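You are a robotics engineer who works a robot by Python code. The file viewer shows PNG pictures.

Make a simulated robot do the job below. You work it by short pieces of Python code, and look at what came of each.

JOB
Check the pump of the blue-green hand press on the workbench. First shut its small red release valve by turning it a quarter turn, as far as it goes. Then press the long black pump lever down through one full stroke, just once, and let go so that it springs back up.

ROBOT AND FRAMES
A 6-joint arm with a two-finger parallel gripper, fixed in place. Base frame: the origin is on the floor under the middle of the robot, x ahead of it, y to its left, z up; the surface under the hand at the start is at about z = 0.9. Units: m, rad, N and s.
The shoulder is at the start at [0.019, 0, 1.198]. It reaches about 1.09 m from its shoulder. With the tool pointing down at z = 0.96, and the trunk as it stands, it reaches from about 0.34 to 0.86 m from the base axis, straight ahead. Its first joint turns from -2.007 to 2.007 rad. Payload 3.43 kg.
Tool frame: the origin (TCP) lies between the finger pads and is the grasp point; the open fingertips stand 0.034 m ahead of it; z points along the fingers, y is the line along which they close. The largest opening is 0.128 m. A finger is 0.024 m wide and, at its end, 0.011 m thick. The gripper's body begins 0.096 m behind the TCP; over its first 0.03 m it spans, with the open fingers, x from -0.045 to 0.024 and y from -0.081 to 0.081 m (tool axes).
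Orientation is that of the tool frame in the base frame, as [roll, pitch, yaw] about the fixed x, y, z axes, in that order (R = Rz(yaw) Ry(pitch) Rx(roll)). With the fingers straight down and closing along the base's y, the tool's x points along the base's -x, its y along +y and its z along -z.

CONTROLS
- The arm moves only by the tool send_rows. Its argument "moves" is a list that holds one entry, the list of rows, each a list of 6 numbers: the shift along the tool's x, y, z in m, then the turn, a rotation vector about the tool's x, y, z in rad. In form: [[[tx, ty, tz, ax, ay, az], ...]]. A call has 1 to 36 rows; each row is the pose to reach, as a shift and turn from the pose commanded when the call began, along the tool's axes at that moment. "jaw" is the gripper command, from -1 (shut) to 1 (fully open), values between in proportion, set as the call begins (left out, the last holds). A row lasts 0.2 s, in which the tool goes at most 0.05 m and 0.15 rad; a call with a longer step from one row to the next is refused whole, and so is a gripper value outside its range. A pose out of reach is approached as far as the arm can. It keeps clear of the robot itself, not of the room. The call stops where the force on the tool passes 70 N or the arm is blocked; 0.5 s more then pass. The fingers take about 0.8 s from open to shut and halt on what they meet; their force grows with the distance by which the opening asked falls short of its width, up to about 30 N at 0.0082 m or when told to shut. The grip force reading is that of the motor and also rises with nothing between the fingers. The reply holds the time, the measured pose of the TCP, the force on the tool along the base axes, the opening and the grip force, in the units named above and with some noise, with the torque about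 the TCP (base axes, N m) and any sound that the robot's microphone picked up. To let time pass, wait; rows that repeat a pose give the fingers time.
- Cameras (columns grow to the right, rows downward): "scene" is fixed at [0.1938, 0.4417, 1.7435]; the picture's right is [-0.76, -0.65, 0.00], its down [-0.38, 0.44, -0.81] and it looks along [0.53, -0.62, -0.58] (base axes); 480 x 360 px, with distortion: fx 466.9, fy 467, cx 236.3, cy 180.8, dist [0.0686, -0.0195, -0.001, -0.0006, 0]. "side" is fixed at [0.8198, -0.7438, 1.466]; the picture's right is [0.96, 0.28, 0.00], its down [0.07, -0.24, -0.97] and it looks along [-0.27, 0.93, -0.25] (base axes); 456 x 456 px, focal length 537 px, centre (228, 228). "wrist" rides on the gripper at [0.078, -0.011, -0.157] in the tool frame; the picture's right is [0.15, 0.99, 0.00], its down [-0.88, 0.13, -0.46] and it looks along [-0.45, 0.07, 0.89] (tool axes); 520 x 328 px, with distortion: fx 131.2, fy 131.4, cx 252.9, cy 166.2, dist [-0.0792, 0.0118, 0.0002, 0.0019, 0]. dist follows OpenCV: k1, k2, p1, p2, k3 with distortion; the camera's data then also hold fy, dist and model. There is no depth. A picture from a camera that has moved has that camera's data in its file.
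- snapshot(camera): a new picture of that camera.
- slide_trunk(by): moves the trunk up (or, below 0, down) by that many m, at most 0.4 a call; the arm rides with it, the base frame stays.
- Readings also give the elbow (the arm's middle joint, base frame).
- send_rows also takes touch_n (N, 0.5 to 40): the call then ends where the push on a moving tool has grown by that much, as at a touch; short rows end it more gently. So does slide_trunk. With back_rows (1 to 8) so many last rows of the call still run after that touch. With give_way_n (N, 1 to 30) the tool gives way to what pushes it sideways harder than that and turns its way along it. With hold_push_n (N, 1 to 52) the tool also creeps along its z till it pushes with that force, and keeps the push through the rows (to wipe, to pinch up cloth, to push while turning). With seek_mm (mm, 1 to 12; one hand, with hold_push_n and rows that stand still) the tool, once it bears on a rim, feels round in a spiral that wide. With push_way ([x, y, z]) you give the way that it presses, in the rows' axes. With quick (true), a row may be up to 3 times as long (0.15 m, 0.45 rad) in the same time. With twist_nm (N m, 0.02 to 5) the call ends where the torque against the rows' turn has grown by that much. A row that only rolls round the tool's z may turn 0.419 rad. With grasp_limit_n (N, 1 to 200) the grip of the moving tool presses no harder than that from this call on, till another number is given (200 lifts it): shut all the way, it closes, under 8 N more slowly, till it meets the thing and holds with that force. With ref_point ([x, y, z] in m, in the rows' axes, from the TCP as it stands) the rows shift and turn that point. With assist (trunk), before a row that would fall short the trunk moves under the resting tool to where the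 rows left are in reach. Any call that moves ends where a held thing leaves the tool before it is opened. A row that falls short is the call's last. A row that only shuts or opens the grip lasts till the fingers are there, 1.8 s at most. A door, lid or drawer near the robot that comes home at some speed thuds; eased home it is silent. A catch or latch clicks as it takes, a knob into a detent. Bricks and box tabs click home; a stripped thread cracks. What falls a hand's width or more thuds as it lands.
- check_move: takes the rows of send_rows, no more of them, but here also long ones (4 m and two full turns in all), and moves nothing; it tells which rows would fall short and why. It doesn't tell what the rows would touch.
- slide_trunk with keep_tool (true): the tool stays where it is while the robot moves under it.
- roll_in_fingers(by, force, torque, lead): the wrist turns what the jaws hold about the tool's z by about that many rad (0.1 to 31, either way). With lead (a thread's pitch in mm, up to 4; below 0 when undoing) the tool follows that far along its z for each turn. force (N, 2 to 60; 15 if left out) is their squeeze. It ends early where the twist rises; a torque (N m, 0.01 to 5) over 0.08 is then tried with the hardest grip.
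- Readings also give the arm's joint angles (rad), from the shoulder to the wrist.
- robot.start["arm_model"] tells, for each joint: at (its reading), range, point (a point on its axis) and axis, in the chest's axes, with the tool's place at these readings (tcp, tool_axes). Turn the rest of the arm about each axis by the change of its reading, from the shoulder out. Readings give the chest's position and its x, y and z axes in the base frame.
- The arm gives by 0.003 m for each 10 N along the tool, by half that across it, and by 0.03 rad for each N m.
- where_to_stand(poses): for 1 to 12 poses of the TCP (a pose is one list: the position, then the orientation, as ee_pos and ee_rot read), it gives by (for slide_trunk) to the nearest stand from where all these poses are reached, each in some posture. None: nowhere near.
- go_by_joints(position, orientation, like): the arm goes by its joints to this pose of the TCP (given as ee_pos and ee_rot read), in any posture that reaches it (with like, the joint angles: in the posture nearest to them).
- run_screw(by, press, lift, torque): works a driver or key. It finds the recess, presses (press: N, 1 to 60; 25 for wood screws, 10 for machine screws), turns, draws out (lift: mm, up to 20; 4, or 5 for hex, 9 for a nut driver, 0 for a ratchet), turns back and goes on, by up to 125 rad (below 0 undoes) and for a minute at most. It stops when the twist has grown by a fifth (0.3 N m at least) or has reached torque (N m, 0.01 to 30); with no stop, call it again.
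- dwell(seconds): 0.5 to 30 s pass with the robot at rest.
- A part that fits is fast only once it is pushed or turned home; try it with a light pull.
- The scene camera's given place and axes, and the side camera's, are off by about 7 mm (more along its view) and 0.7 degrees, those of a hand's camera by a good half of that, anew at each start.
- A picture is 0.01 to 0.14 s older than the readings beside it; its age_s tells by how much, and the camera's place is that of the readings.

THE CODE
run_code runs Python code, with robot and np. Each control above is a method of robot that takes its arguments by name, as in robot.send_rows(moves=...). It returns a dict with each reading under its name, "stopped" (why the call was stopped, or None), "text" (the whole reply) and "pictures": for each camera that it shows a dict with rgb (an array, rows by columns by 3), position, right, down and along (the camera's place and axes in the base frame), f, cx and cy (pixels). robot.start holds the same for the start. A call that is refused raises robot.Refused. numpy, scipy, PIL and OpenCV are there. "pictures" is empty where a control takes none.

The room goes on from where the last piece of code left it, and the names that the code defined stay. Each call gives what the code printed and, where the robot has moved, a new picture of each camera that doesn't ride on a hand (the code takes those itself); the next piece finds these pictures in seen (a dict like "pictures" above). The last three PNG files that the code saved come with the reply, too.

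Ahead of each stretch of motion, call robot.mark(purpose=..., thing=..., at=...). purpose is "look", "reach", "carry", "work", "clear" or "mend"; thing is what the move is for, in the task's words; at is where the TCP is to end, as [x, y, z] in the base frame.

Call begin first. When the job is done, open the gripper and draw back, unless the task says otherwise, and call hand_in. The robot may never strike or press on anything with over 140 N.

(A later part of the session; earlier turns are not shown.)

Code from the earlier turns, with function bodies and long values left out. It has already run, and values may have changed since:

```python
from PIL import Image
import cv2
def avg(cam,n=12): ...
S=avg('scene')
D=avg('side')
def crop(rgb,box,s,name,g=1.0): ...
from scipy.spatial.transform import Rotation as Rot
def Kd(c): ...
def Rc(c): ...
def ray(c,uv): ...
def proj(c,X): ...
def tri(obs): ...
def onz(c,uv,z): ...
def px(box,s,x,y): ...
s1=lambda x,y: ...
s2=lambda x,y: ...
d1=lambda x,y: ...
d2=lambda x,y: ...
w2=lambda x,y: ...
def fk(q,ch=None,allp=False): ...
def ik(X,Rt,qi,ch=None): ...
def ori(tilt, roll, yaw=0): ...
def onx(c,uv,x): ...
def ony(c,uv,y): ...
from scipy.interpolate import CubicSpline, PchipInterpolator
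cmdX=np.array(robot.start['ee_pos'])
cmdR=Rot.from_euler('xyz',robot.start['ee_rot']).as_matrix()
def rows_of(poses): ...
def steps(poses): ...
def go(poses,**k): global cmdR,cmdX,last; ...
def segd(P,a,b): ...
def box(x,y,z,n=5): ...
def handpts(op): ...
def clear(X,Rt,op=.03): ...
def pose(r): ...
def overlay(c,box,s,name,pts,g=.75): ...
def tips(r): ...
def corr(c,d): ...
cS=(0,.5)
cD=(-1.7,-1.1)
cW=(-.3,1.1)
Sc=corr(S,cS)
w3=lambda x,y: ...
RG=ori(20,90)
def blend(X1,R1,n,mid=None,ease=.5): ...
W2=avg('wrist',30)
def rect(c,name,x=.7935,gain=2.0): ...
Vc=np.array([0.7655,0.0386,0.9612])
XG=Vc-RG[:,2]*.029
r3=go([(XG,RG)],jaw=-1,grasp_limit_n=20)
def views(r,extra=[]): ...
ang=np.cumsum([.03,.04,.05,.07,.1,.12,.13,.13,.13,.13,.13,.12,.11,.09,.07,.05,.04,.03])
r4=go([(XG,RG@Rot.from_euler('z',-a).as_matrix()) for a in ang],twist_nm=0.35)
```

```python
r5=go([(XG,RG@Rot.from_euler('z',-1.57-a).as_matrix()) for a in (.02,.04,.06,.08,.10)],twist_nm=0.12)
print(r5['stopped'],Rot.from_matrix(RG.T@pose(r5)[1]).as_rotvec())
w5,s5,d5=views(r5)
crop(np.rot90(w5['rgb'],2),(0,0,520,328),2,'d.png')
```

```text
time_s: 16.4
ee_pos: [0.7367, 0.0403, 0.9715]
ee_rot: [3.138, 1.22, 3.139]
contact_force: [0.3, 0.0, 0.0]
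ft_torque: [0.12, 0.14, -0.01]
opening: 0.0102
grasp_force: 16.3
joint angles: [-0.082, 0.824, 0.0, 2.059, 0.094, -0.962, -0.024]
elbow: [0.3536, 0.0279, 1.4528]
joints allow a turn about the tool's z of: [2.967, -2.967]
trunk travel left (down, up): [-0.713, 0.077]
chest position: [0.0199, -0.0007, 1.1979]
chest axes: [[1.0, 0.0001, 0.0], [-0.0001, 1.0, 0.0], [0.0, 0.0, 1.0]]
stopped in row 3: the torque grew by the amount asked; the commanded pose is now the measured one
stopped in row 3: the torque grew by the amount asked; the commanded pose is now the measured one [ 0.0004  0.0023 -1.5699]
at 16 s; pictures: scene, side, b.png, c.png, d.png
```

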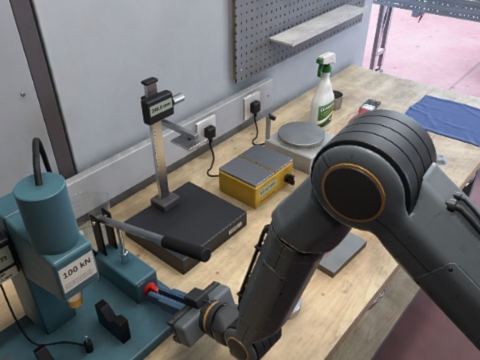

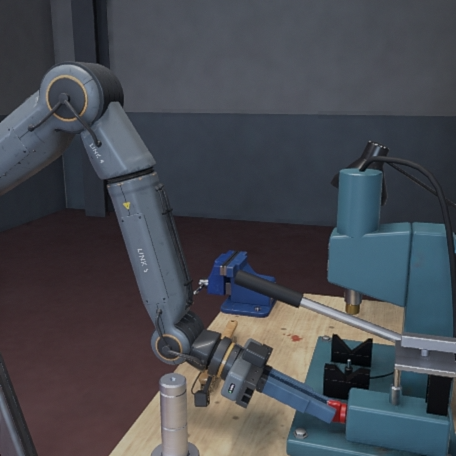

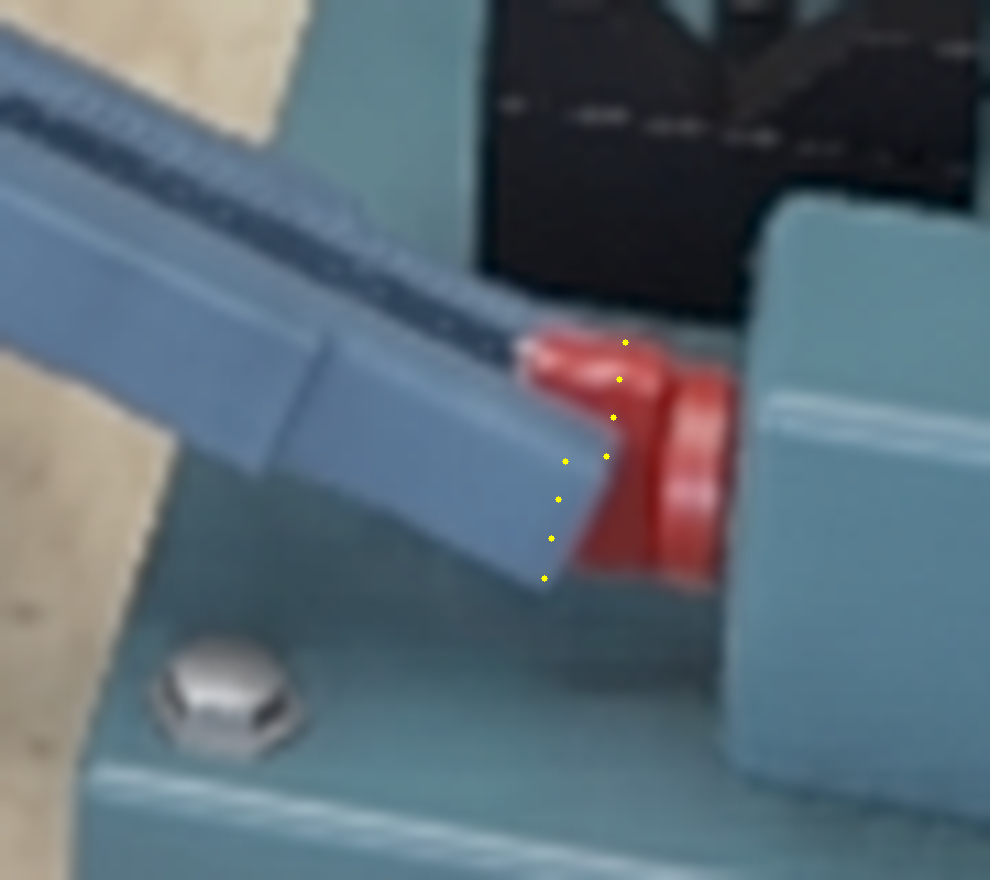

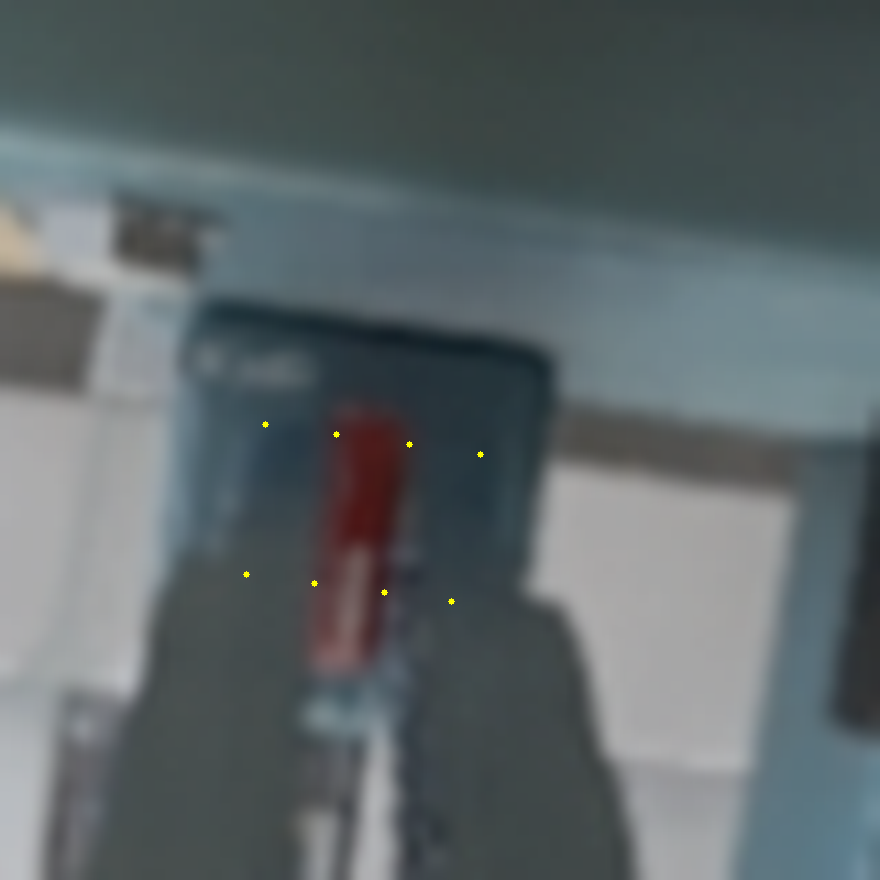

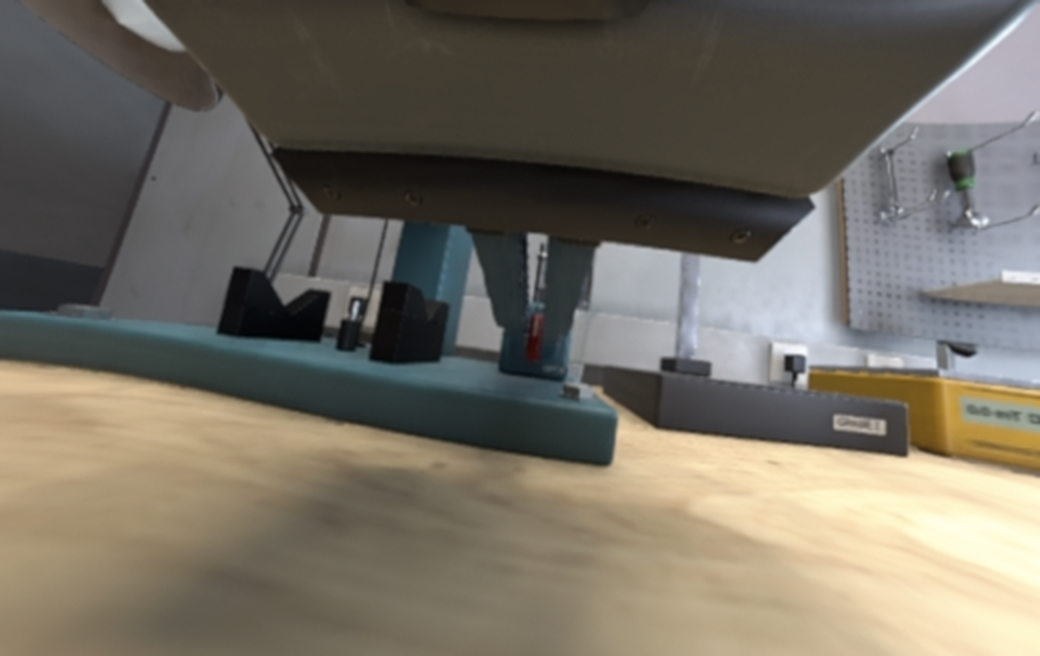

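```python
Dc=corr(D,(-1.3,-1.1))
a=ony(Dc,d1(68,107),.04);b=ony(Dc,d1(323,203),.04);c=ony(Dc,d1(700,348),.04)
print(a,b,c,np.degrees(np.arctan2(a[2]-c[2],c[0]-a[0])), ony(Dc,d1(872,640),.022), ony(Sc,s1(205,258),.06),ony(Sc,s1(272,213),.026))
PV=np.array([.932,.0398,1.079]); A0=np.arctan2(a[2]-PV[2],PV[0]-a[0]); print(np.degrees(A0))
RL=ori(80,0,3.5)
def lev(th,r=.315,h=.012):
    e=np.array([-np.cos(th),0,np.sin(th)]);n=np.array([np.sin(th),0,np.cos(th)])
    return PV+r*e+h*n-RL@np.array([.012,0,.034])+[-.001,-.0015,0]
XL=lev(A0+np.radians(3.5));print(XL,lev(A0),lev(A0-.6))
X1=cmdX-cmdR[:,2]*.05;R1=ori(20.5,0,.5)
via=[(X1,R1),(np.array([.57,.035,1.055]),ori(31,0,3.7)),(np.array([.53,.032,1.17]),ori(48,0,3.7)),(np.array([.565,.035,1.26]),ori(66,0,3.7)),(XL,RL)]
Q=[];q=np.array(r5['joint angles'])
for (X,Rt),g in zip(via,(-1,-.7,0.05,.8,1.2)):
    q[4]=0;q[6]=0;q[5]=g;q,cst=ik(X,Rt,q);Q.append(q.copy());print(q,cst)
for q in Q[1:]: q[4]=0;q[6]=0
sp=CubicSpline([0,.27,.52,.77,1],Q,bc_type='natural')
N=22;u=np.linspace(0,1,N+1)[1:];u=.55*u+.45*(3*u**2-2*u**3)
path=[]
for t in u:
    q=sp(t);q[4]=Q[0][4]*max(0,1-t/.27);q[6]=Q[0][6]*max(0,1-t/.27);X,Rt=fk(q);path.append((X,Rt));print(q.round(2),X.round(3),clear(X,Rt,.01).round(3))
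path[-1]=(XL,RL)
print(robot.check_move(moves=[rows_of([(X1,R1)]+path+[(lev(A0-k*.1),RL) for k in range(8)])])['text'])
print(ik(lev(A0-.7),RL,Q[-1]))
```

```text
[0.6055 0.04   1.1745] [0.7089 0.04   1.1453] [0.853  0.04   1.1035] 16.024949326735275 [0.9217 0.022  1.0028] [0.9248 0.06   1.0847] [0.9335 0.026  1.0792]
16.30936170360748
[0.6446 0.0387 1.2326] [0.6379 0.0387 1.2145] [0.6337 0.0387 1.0283]
[-0.0891  0.7408  0.      2.2029  0.0887 -1.0157 -0.0188] 7.168895454233508e-22
[-0.0649  0.3537  0.      2.5163  0.0004 -0.7581 -0.0003] 1.1317198479824436e-22
[-0.0636 -0.0653  0.      2.4073  0.0078  0.0665 -0.0086] 5.333124589053894e-26
[-0.0655  0.0032  0.      1.9747 -0.0007  0.7448  0.0013] 6.038934220036659e-21
[-0.063   0.3257  0.      1.5892 -0.0005  1.0522  0.0021] 2.334075652822808e-28
[-0.09  0.71  0.    2.24  0.08 -1.01 -0.02] [0.676 0.039 0.995] [0.081 0.067 0.055]
[-0.08  0.66  0.    2.29  0.07 -1.   -0.01] [0.659 0.038 1.002] [0.078 0.065 0.065]
[-0.08  0.62  0.    2.35  0.06 -0.98 -0.01] [0.64  0.036 1.01 ] [0.079 0.063 0.077]
[-0.07  0.56  0.    2.4   0.04 -0.95 -0.01] [0.62  0.035 1.02 ] [0.079 0.064 0.091]
[-0.07  0.5   0.    2.45  0.03 -0.91 -0.01] [0.6   0.035 1.03 ] [0.081 0.068 0.104]
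[-0.07  0.42  0.    2.49  0.01 -0.83 -0.  ] [0.582 0.035 1.043] [0.084 0.076 0.116]
[-0.06  0.33  0.    2.52  0.   -0.73 -0.  ] [0.567 0.035 1.059] [0.087 0.087 0.131]
[-0.06  0.23  0.    2.53  0.   -0.58 -0.  ] [0.555 0.033 1.08 ] [0.083 0.099 0.151]
[-0.06  0.13  0.    2.52  0.   -0.4  -0.  ] [0.545 0.032 1.104] [0.07  0.114 0.173]
[-0.06  0.03  0.    2.49  0.   -0.21 -0.  ] [0.537 0.032 1.131] [0.055 0.123 0.199]
[-0.06 -0.05  0.    2.43  0.   -0.   -0.  ] [0.531 0.032 1.16 ] [0.04  0.127 0.227]
[-0.06 -0.09  0.    2.36  0.    0.19 -0.  ] [0.529 0.032 1.187] [0.032 0.136 0.254]
[-0.06 -0.1   0.    2.27  0.    0.36 -0.  ] [0.533 0.033 1.212] [0.032 0.146 0.278]
[-0.07 -0.08  0.    2.17  0.    0.51 -0.  ] [0.54  0.033 1.234] [0.037 0.157 0.298]
[-0.07 -0.05  0.    2.07  0.    0.64 -0.  ] [0.551 0.034 1.25 ] [0.042 0.166 0.314]
[-0.07  0.    0.    1.98  0.    0.74 -0.  ] [0.564 0.035 1.26 ] [0.045 0.172 0.324]
[-0.07  0.06  0.    1.89  0.    0.82 -0.  ] [0.579 0.036 1.263] [0.043 0.175 0.327]
[-0.06  0.12  0.    1.82  0.    0.89 -0.  ] [0.594 0.037 1.262] [0.037 0.176 0.326]
[-0.06  0.18  0.    1.75  0.    0.94 -0.  ] [0.609 0.037 1.256] [0.03  0.175 0.32 ]
[-0.06  0.23  0.    1.69  0.    0.99 -0.  ] [0.623 0.038 1.249] [0.026 0.173 0.313]
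[-0.06  0.28  0.    1.63  0.    1.02 -0.  ] [0.635 0.038 1.24 ] [0.021 0.172 0.305]
[-0.06  0.33  0.    1.59  0.    1.05 -0.  ] [0.645 0.039 1.233] [0.016 0.171 0.297]
every row is in reach
(array([-0.0631,  0.5846,  0.    ,  1.8092, -0.0008,  0.5733,  0.0026]), np.float64(1.5543280551548998e-20))
at 16 s; pictures: scene, side
```

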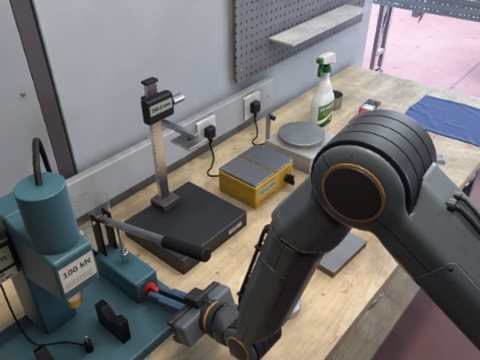

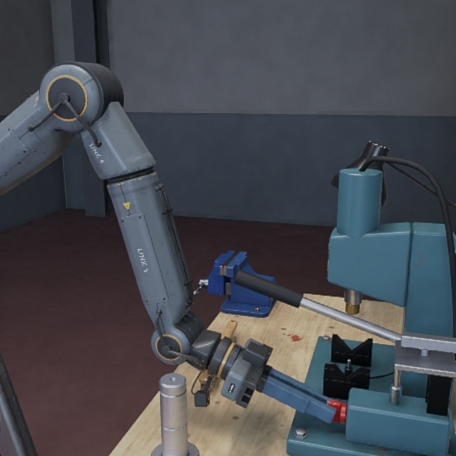

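```python
robot.mark(purpose='clear',thing='small red release valve',at=[float(a) for a in X1])
go([(cmdX,cmdR)],jaw=-0.55)
go(blend(X1,R1,3,ease=.2))
assert last['stopped'] is None
robot.mark(purpose='reach',thing='long black pump lever',at=[float(a) for a in XL])
print(steps(path))
r6=go(path,jaw=-1,grasp_limit_n=200)
w=avg('wrist',6);s=avg('scene',4);d=avg('side',4)
overlay(corr(s,cS),(110,180,260,320),7,'a.png',tips(r6))
overlay(corr(d,cD),(210,220,380,440),5,'b.png',tips(r6))
overlay(corr(w,cW),(200,90,310,200),9,'c.png',tips(r6))
```

```text
time_s: 17.1
ee_pos: [0.7366, 0.0403, 0.9713]
ee_rot: [3.14, 1.22, 3.139]
contact_force: [0.4, -0.3, 0.4]
mean force: [-0.18, 0.1, 0.43]
ft_torque: [0.02, 0.0, 0.03]
opening: 0.0291
grasp_force: 0.1
joint angles: [-0.082, 0.824, 0.0, 2.059, 0.094, -0.962, -0.024]
elbow: [0.3561, 0.0305, 1.4539]
joints allow a turn about the tool's z of: [2.967, -2.967]
trunk travel left (down, up): [-0.713, 0.077]
chest position: [0.0198, -0.0007, 1.1979]
chest axes: [[1.0, 0.0, 0.0], [0.0, 1.0, 0.0], [0.0, 0.0, 1.0]]
time_s: 18.2
ee_pos: [0.6907, 0.0407, 0.9882]
ee_rot: [-3.127, 1.213, -3.12]
contact_force: [-0.1, -0.3, -0.6]
ft_torque: [-0.06, 0.01, -0.01]
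opening: 0.0291
grasp_force: 0.0
joint angles: [-0.089, 0.744, 0.0, 2.201, 0.091, -1.016, -0.024]
elbow: [0.3315, 0.0283, 1.4792]
joints allow a turn about the tool's z of: [2.967, -2.967]
trunk travel left (down, up): [-0.713, 0.077]
chest position: [0.0199, -0.0006, 1.1979]
chest axes: [[1.0, 0.0, -0.0001], [0.0, 1.0, 0.0], [0.0001, 0.0, 1.0]]
(np.float64(0.02921737766609053), 0.07265779482044071)
time_s: 23.0
ee_pos: [0.6436, 0.0388, 1.2323]
ee_rot: [-3.137, 0.172, -3.079]
contact_force: [-0.2, -0.9, -0.1]
ft_torque: [0.01, 0.0, -0.01]
opening: 0.0
grasp_force: 23.0
joint angles: [-0.063, 0.326, 0.0, 1.588, -0.005, 1.054, 0.0]
elbow: [0.1938, 0.0108, 1.5826]
joints allow a turn about the tool's z of: [2.967, -2.967]
trunk travel left (down, up): [-0.713, 0.077]
chest position: [0.0196, -0.0008, 1.1979]
chest axes: [[1.0, 0.0, 0.0002], [0.0, 1.0, 0.0001], [-0.0002, -0.0001, 1.0]]
at 23 s; pictures: scene, side, a.png, b.png, c.png
```

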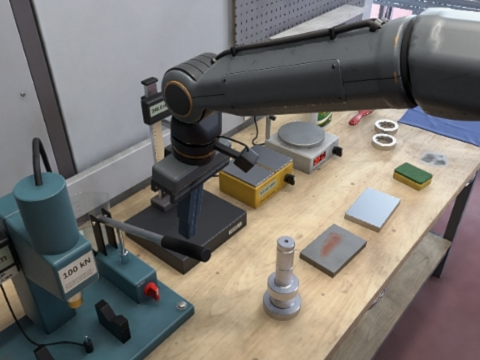

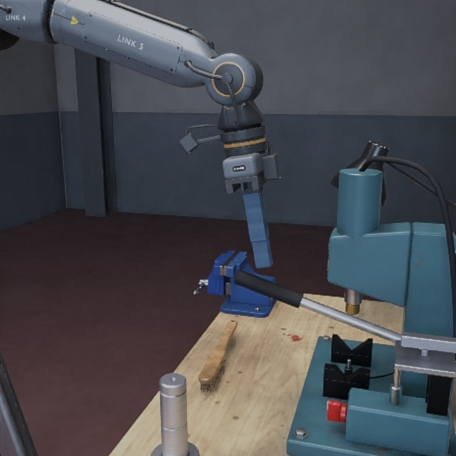

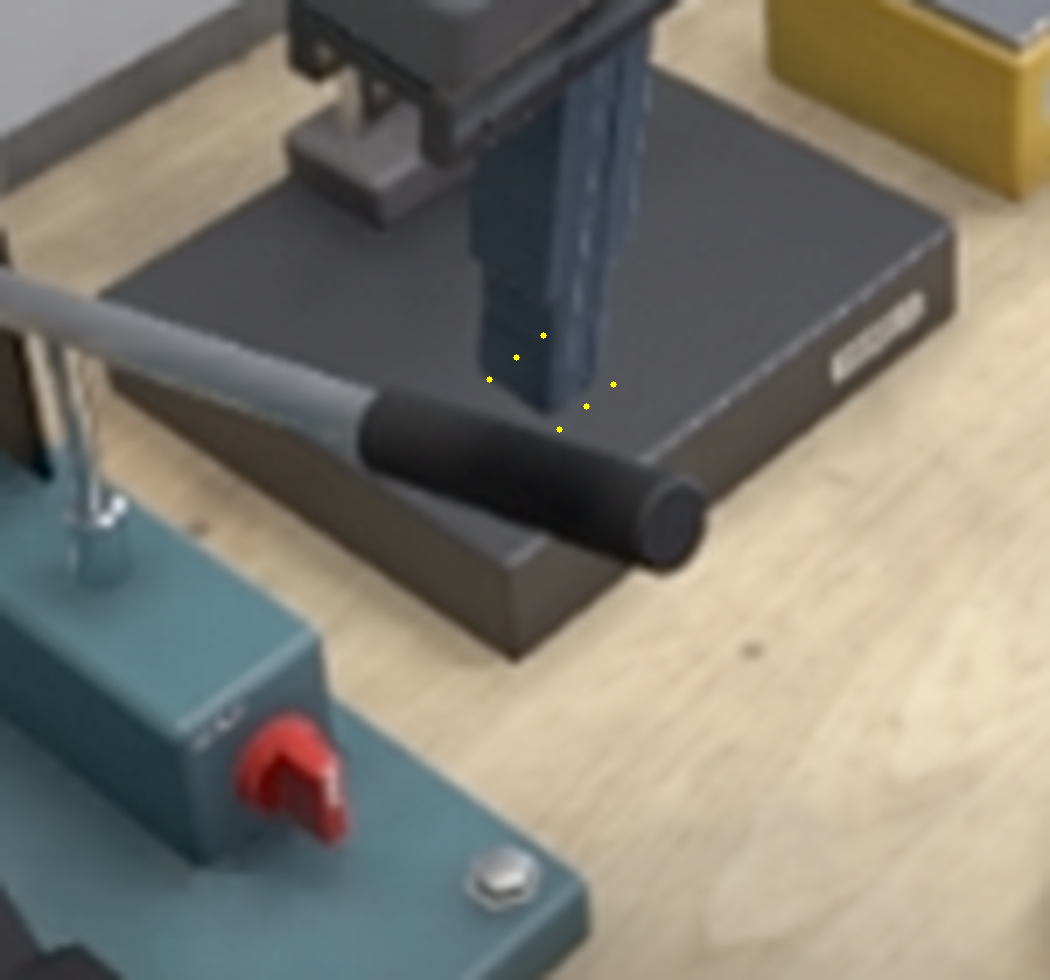

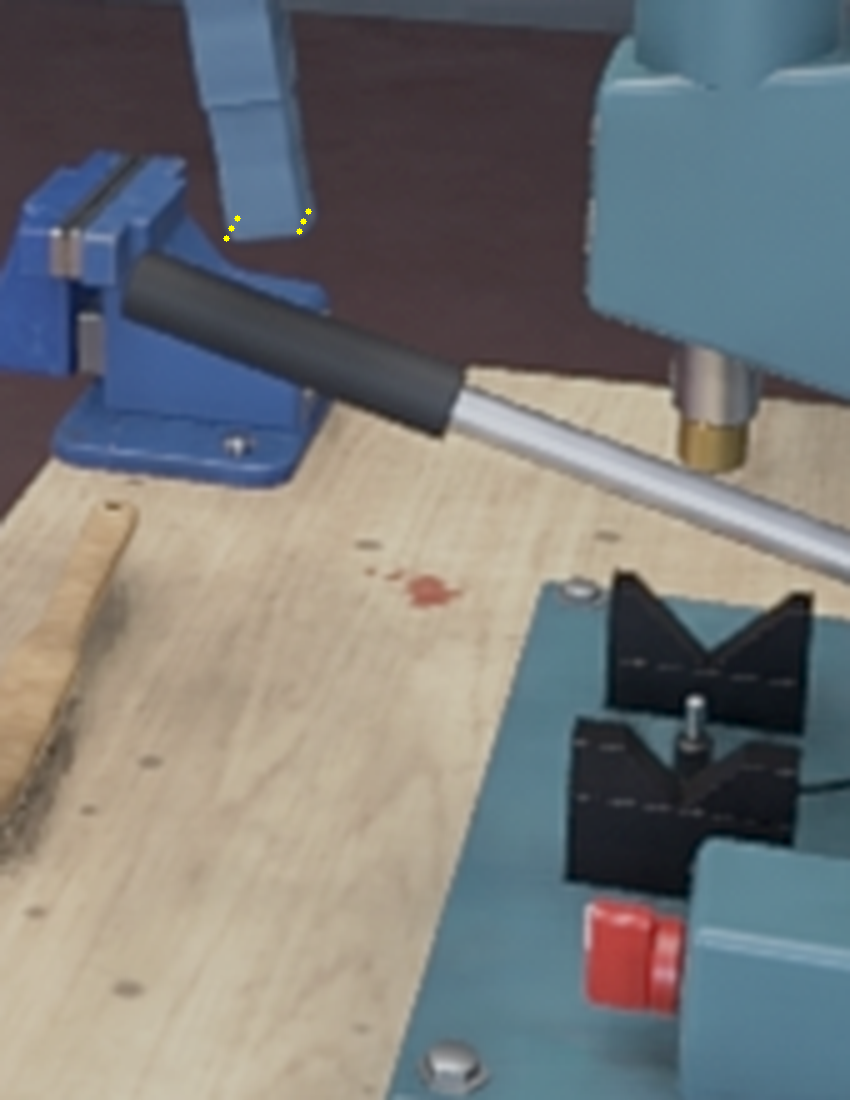

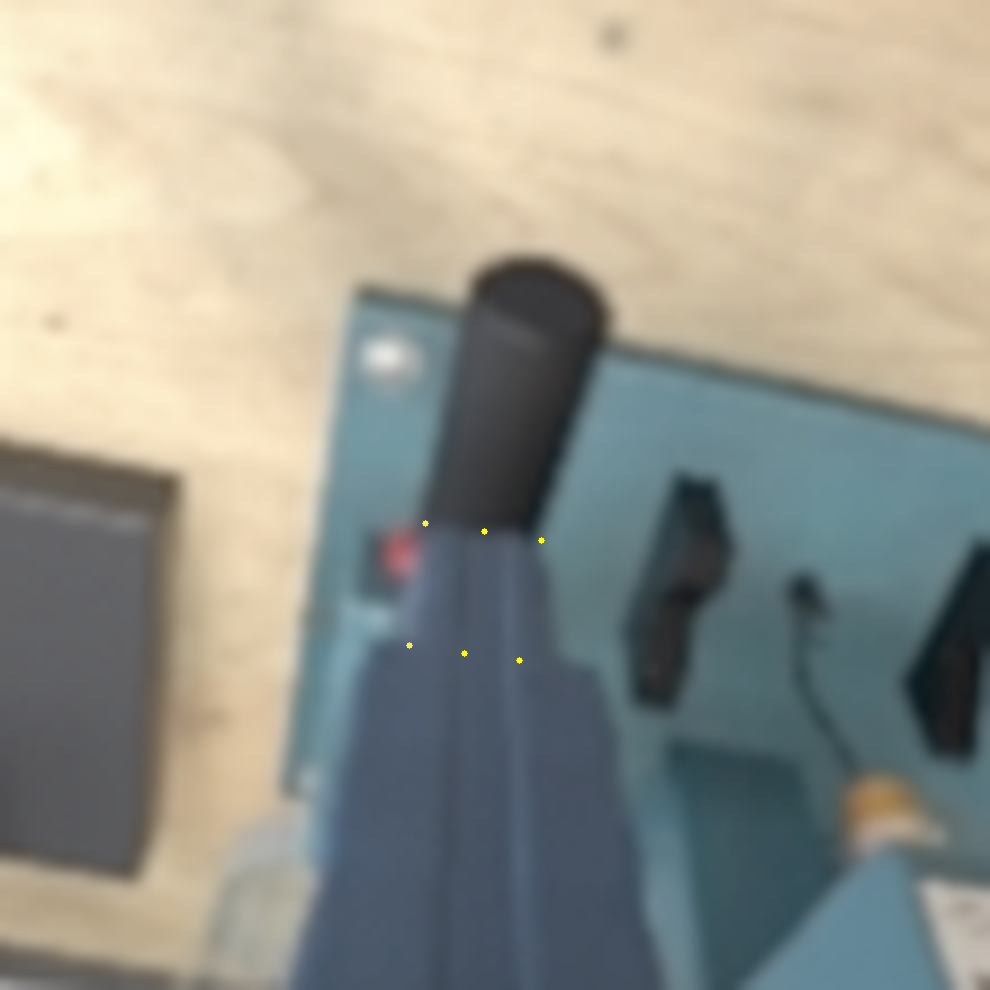

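```python
wc=corr(w,cW)
ya=onz(wc,px((200,90),9,540,305),1.175);yb=onz(wc,px((200,90),9,483,510),1.165);print(ya,yb)
assert abs(yb[1]-.04)<.004
PV[1]=(ya[1]+yb[1])/2+.001
d6=d;s6=s
robot.mark(purpose='work',thing='long black pump lever',at=[float(a) for a in lev(A0-np.radians(30))])
r7=go([(lev(A0-np.radians(a)),RL) for a in np.arange(2,15.1,1)-4.5],touch_n=35)
def lang(r):
    T,R=pose(r);e=T+R@[.012,0,.034]-PV; return np.degrees(A0-(np.arctan2(e[2],-e[0])-np.arcsin(.012/np.hypot(e[0],e[2]))))
print(lang(r7))
```

```text
[0.6051 0.0403 1.175 ] [0.6506 0.0399 1.165 ]
time_s: 26.4
ee_pos: [0.6247, 0.0407, 1.1591]
ee_rot: [-3.136, 0.177, -3.077]
contact_force: [1.7, 0.4, 4.0]
ft_torque: [0.01, -0.04, -0.03]
opening: 0.0
grasp_force: 23.8
joint angles: [-0.068, 0.34, 0.0, 1.752, -0.007, 0.871, 0.007]
elbow: [0.1995, 0.0099, 1.5786]
joints allow a turn about the tool's z of: [2.967, -2.967]
trunk travel left (down, up): [-0.713, 0.077]
chest position: [0.0198, -0.0007, 1.1979]
chest axes: [[1.0, 0.0, 0.0], [0.0, 1.0, 0.0], [0.0, 0.0, 1.0]]
10.391508262073216
at 26 s; pictures: scene, side
```

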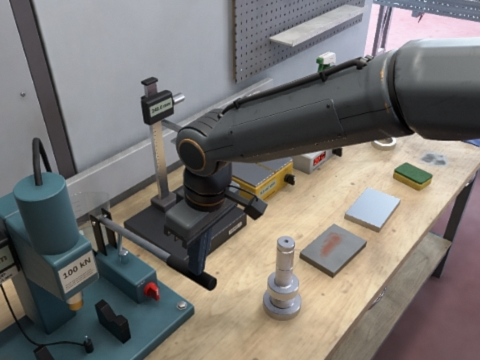

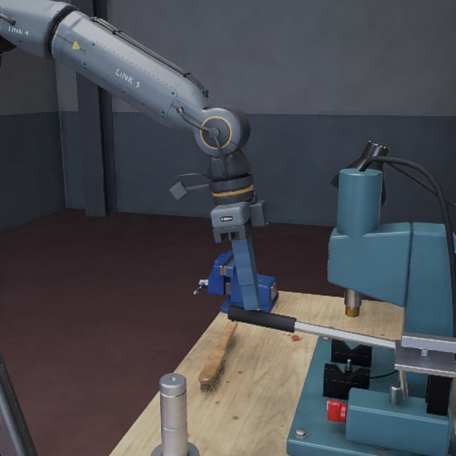

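```python
r8=go([(lev(A0-np.radians(a)),RL) for a in np.arange(11.4,38.5,.9)],touch_n=16)
print(lang(r8))
d8=avg('side',4);s8=avg('scene',4);w8=avg('wrist',4)
Image.fromarray(np.hstack([d6['rgb'][240:456,210:456],d8['rgb'][240:456,210:456]])).resize((1476,648),Image.LANCZOS).save('a.png')
crop(w8['rgb'],(0,0,520,328),2,'b.png')
```

```text
time_s: 31.1
ee_pos: [0.6262, 0.0399, 1.0747]
ee_rot: [-3.138, 0.184, -3.075]
contact_force: [0.1, -0.1, 8.9]
ft_torque: [-0.04, -0.17, 0.02]
opening: 0.0
grasp_force: 23.3
joint angles: [-0.068, 0.438, 0.0, 1.836, -0.005, 0.684, 0.005]
elbow: [0.2343, 0.0117, 1.5624]
joints allow a turn about the tool's z of: [2.967, -2.967]
trunk travel left (down, up): [-0.713, 0.077]
chest position: [0.0194, -0.0007, 1.1978]
chest axes: [[1.0, 0.0, 0.0005], [0.0, 1.0, 0.0], [-0.0005, 0.0, 1.0]]
heard: thud
stopped in row 21: the force on the tool changed by as much as was asked; the commanded pose now lies on the row's line, as far along as the tool got
25.806679905220808
at 31 s; pictures: scene, side, a.png, b.png
```

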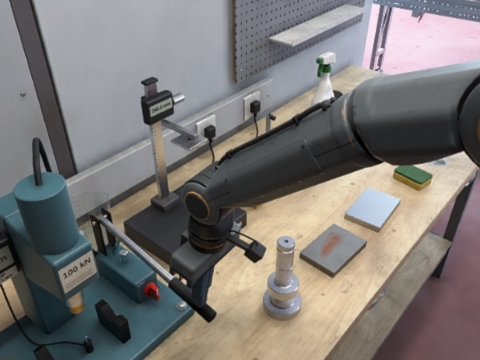

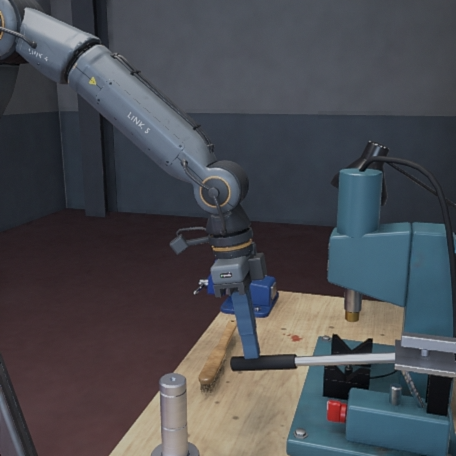

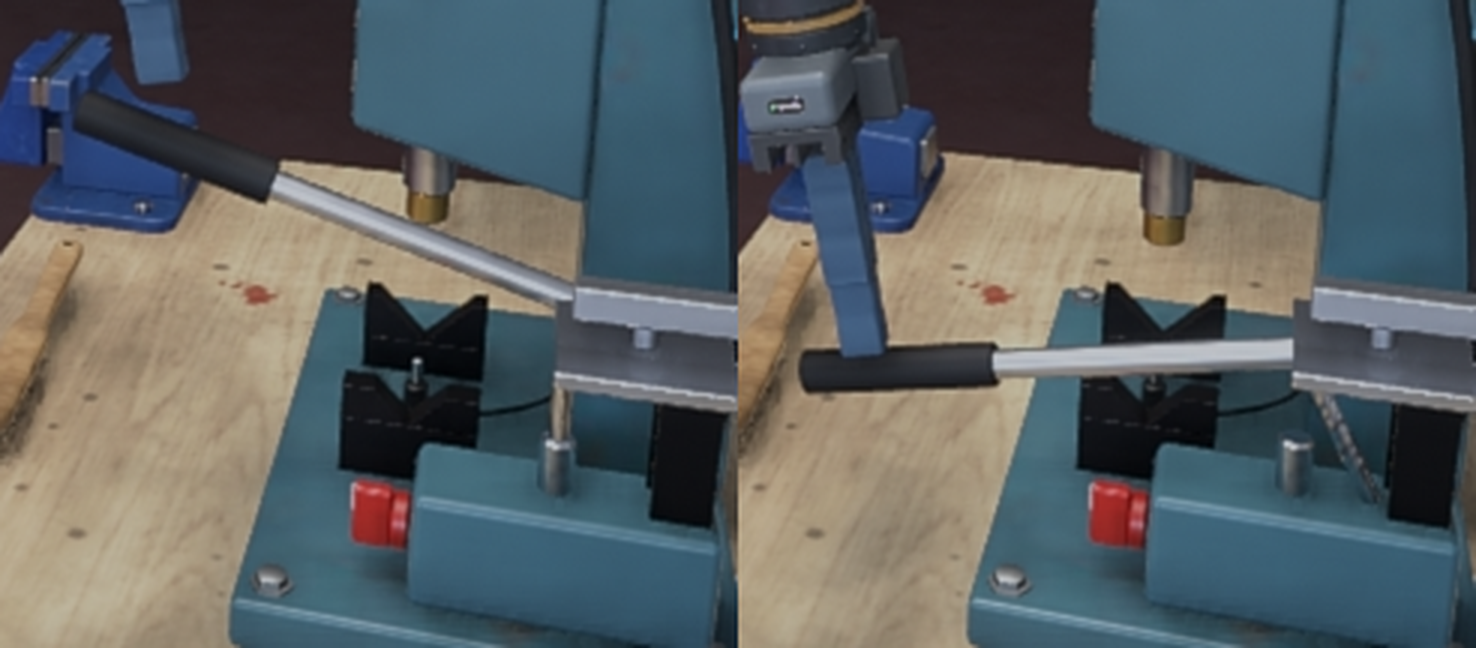

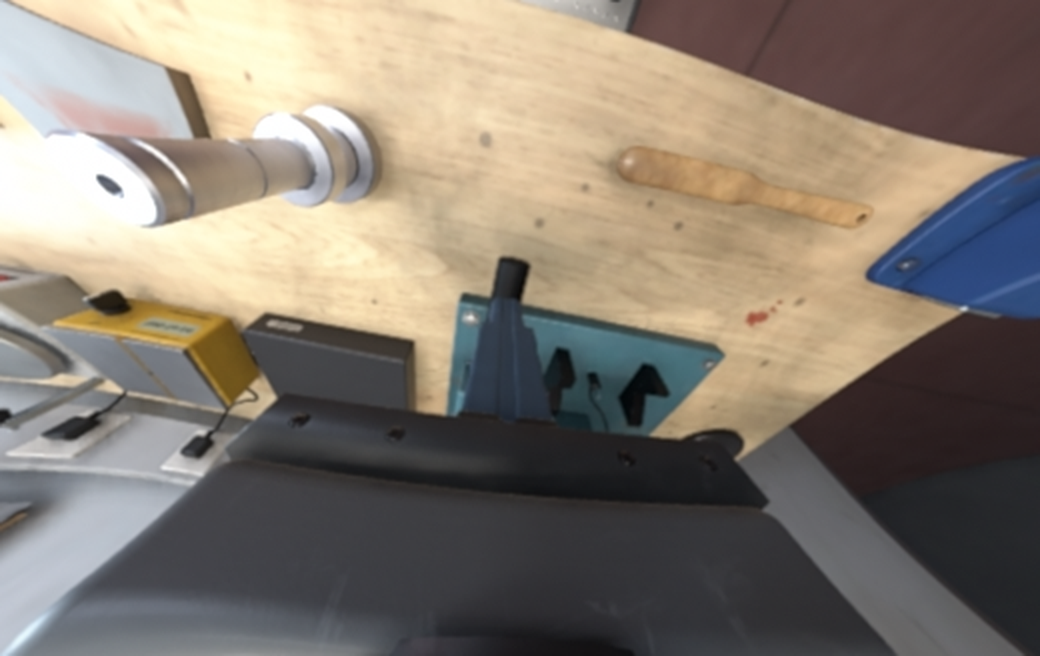

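```python
XE=np.array([.585,.035,1.34])
robot.mark(purpose='clear',thing='long black pump lever',at=[float(a) for a in XE])
p=[(lev(A0-np.radians(a)),RL) for a in (23.5,20,16,11.5,7,2.5)]+[(np.array([.637,.04,1.226]),RL),(np.array([.634,.04,1.25]),RL)]
go(p)
assert last['stopped'] is None
r9=go(blend(XE,RL,5,ease=.3),jaw=1)
d9=avg('side',6);s9=avg('scene',6)
Image.fromarray(np.hstack([D['rgb'][240:456,140:456],d9['rgb'][240:456,140:456]])).resize((1580,540),Image.LANCZOS).save('a.png')
Image.fromarray(np.hstack([S['rgb'][170:360,30:330],s9['rgb'][170:360,30:330]])).resize((1500,475),Image.LANCZOS).save('b.png')
```

```text
time_s: 33.2
ee_pos: [0.6339, 0.0404, 1.2439]
ee_rot: [3.141, 0.166, -3.084]
contact_force: [0.6, -0.1, 0.7]
ft_torque: [-0.01, 0.01, -0.01]
opening: 0.0
grasp_force: 23.0
joint angles: [-0.065, 0.298, 0.0, 1.595, -0.002, 1.08, 0.009]
elbow: [0.1793, 0.0127, 1.5885]
joints allow a turn about the tool's z of: [2.967, -2.967]
trunk travel left (down, up): [-0.713, 0.077]
chest position: [0.0199, -0.0007, 1.1978]
chest axes: [[1.0, -0.0001, -0.0001], [0.0001, 1.0, 0.0], [0.0001, 0.0, 1.0]]
time_s: 34.6
ee_pos: [0.5861, 0.0353, 1.3367]
ee_rot: [3.14, 0.163, -3.085]
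contact_force: [0.4, 0.4, 0.0]
ft_torque: [0.01, -0.02, 0.0]
opening: 0.128
grasp_force: 0.0
joint angles: [-0.063, 0.155, 0.0, 1.566, 0.0, 1.257, 0.005]
elbow: [0.1224, 0.0092, 1.6086]
joints allow a turn about the tool's z of: [2.967, -2.967]
trunk travel left (down, up): [-0.713, 0.077]
chest position: [0.0199, -0.0006, 1.1979]
chest axes: [[1.0, 0.0, -0.0001], [0.0, 1.0, -0.0001], [0.0001, 0.0001, 1.0]]
at 35 s; pictures: scene, side, a.png, b.png
```

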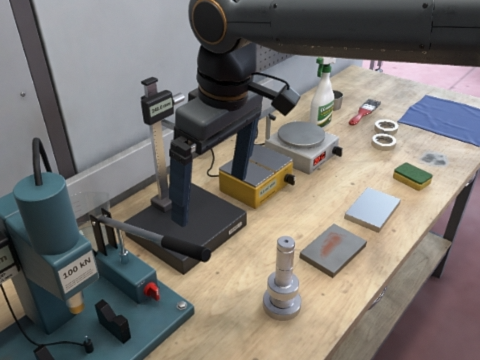

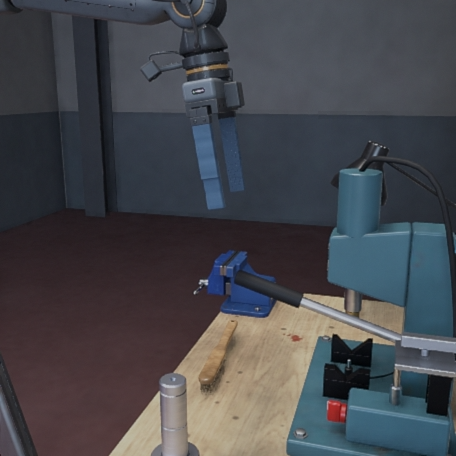

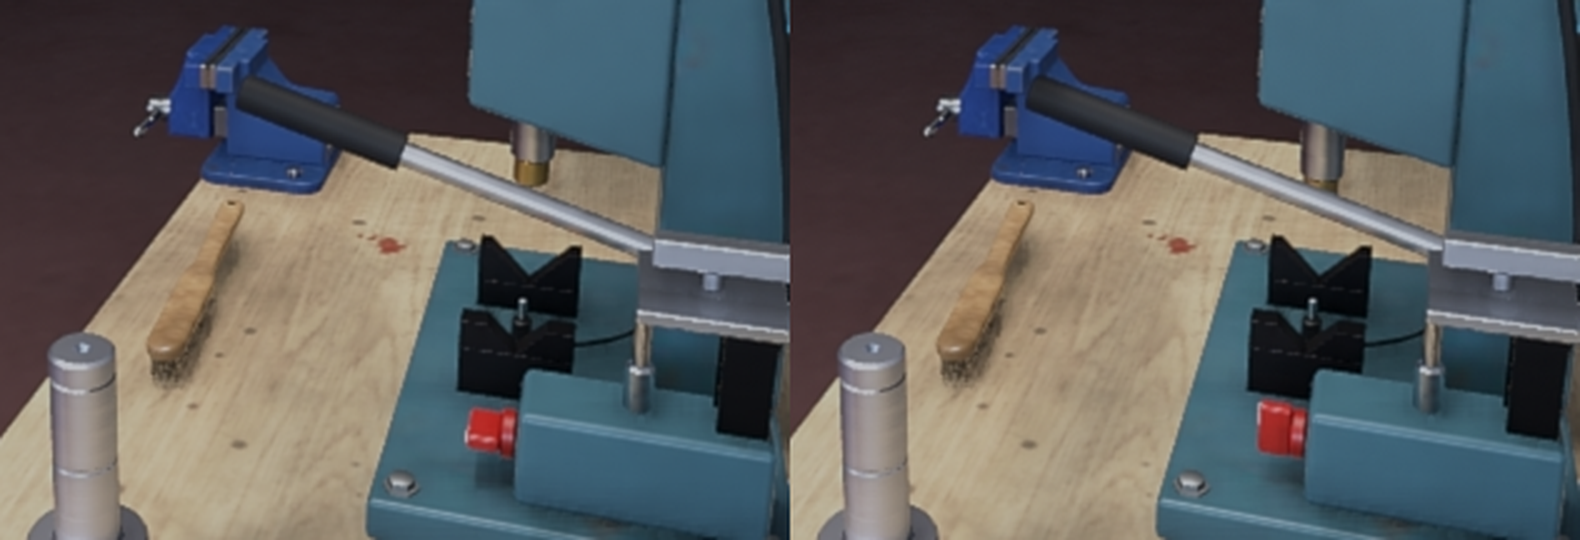

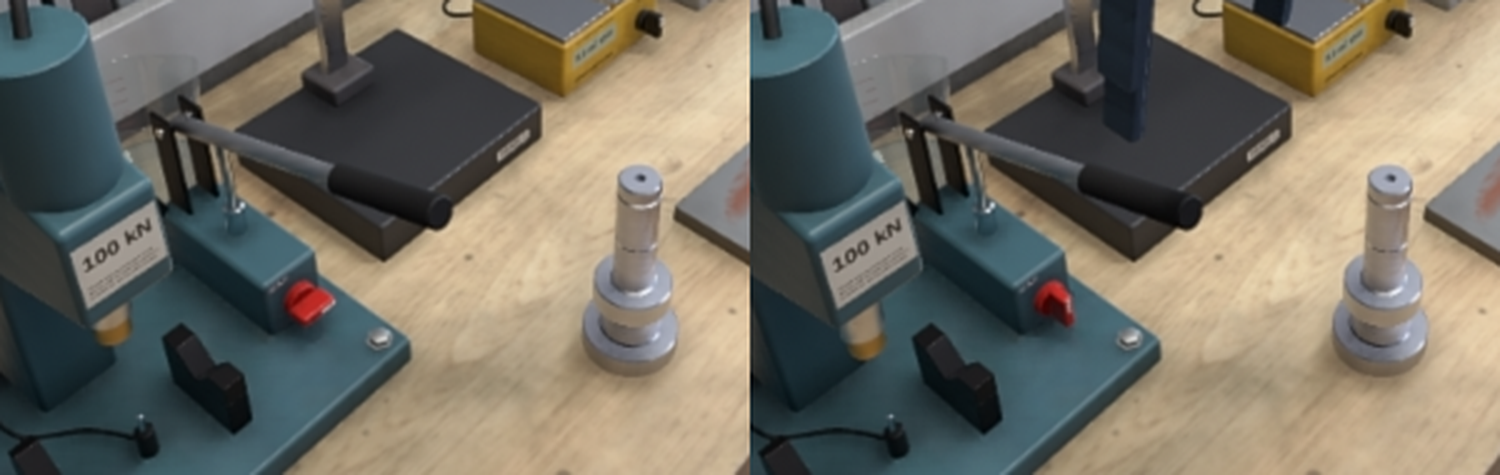

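Request:
hand_in()

```text
Handed in.
```

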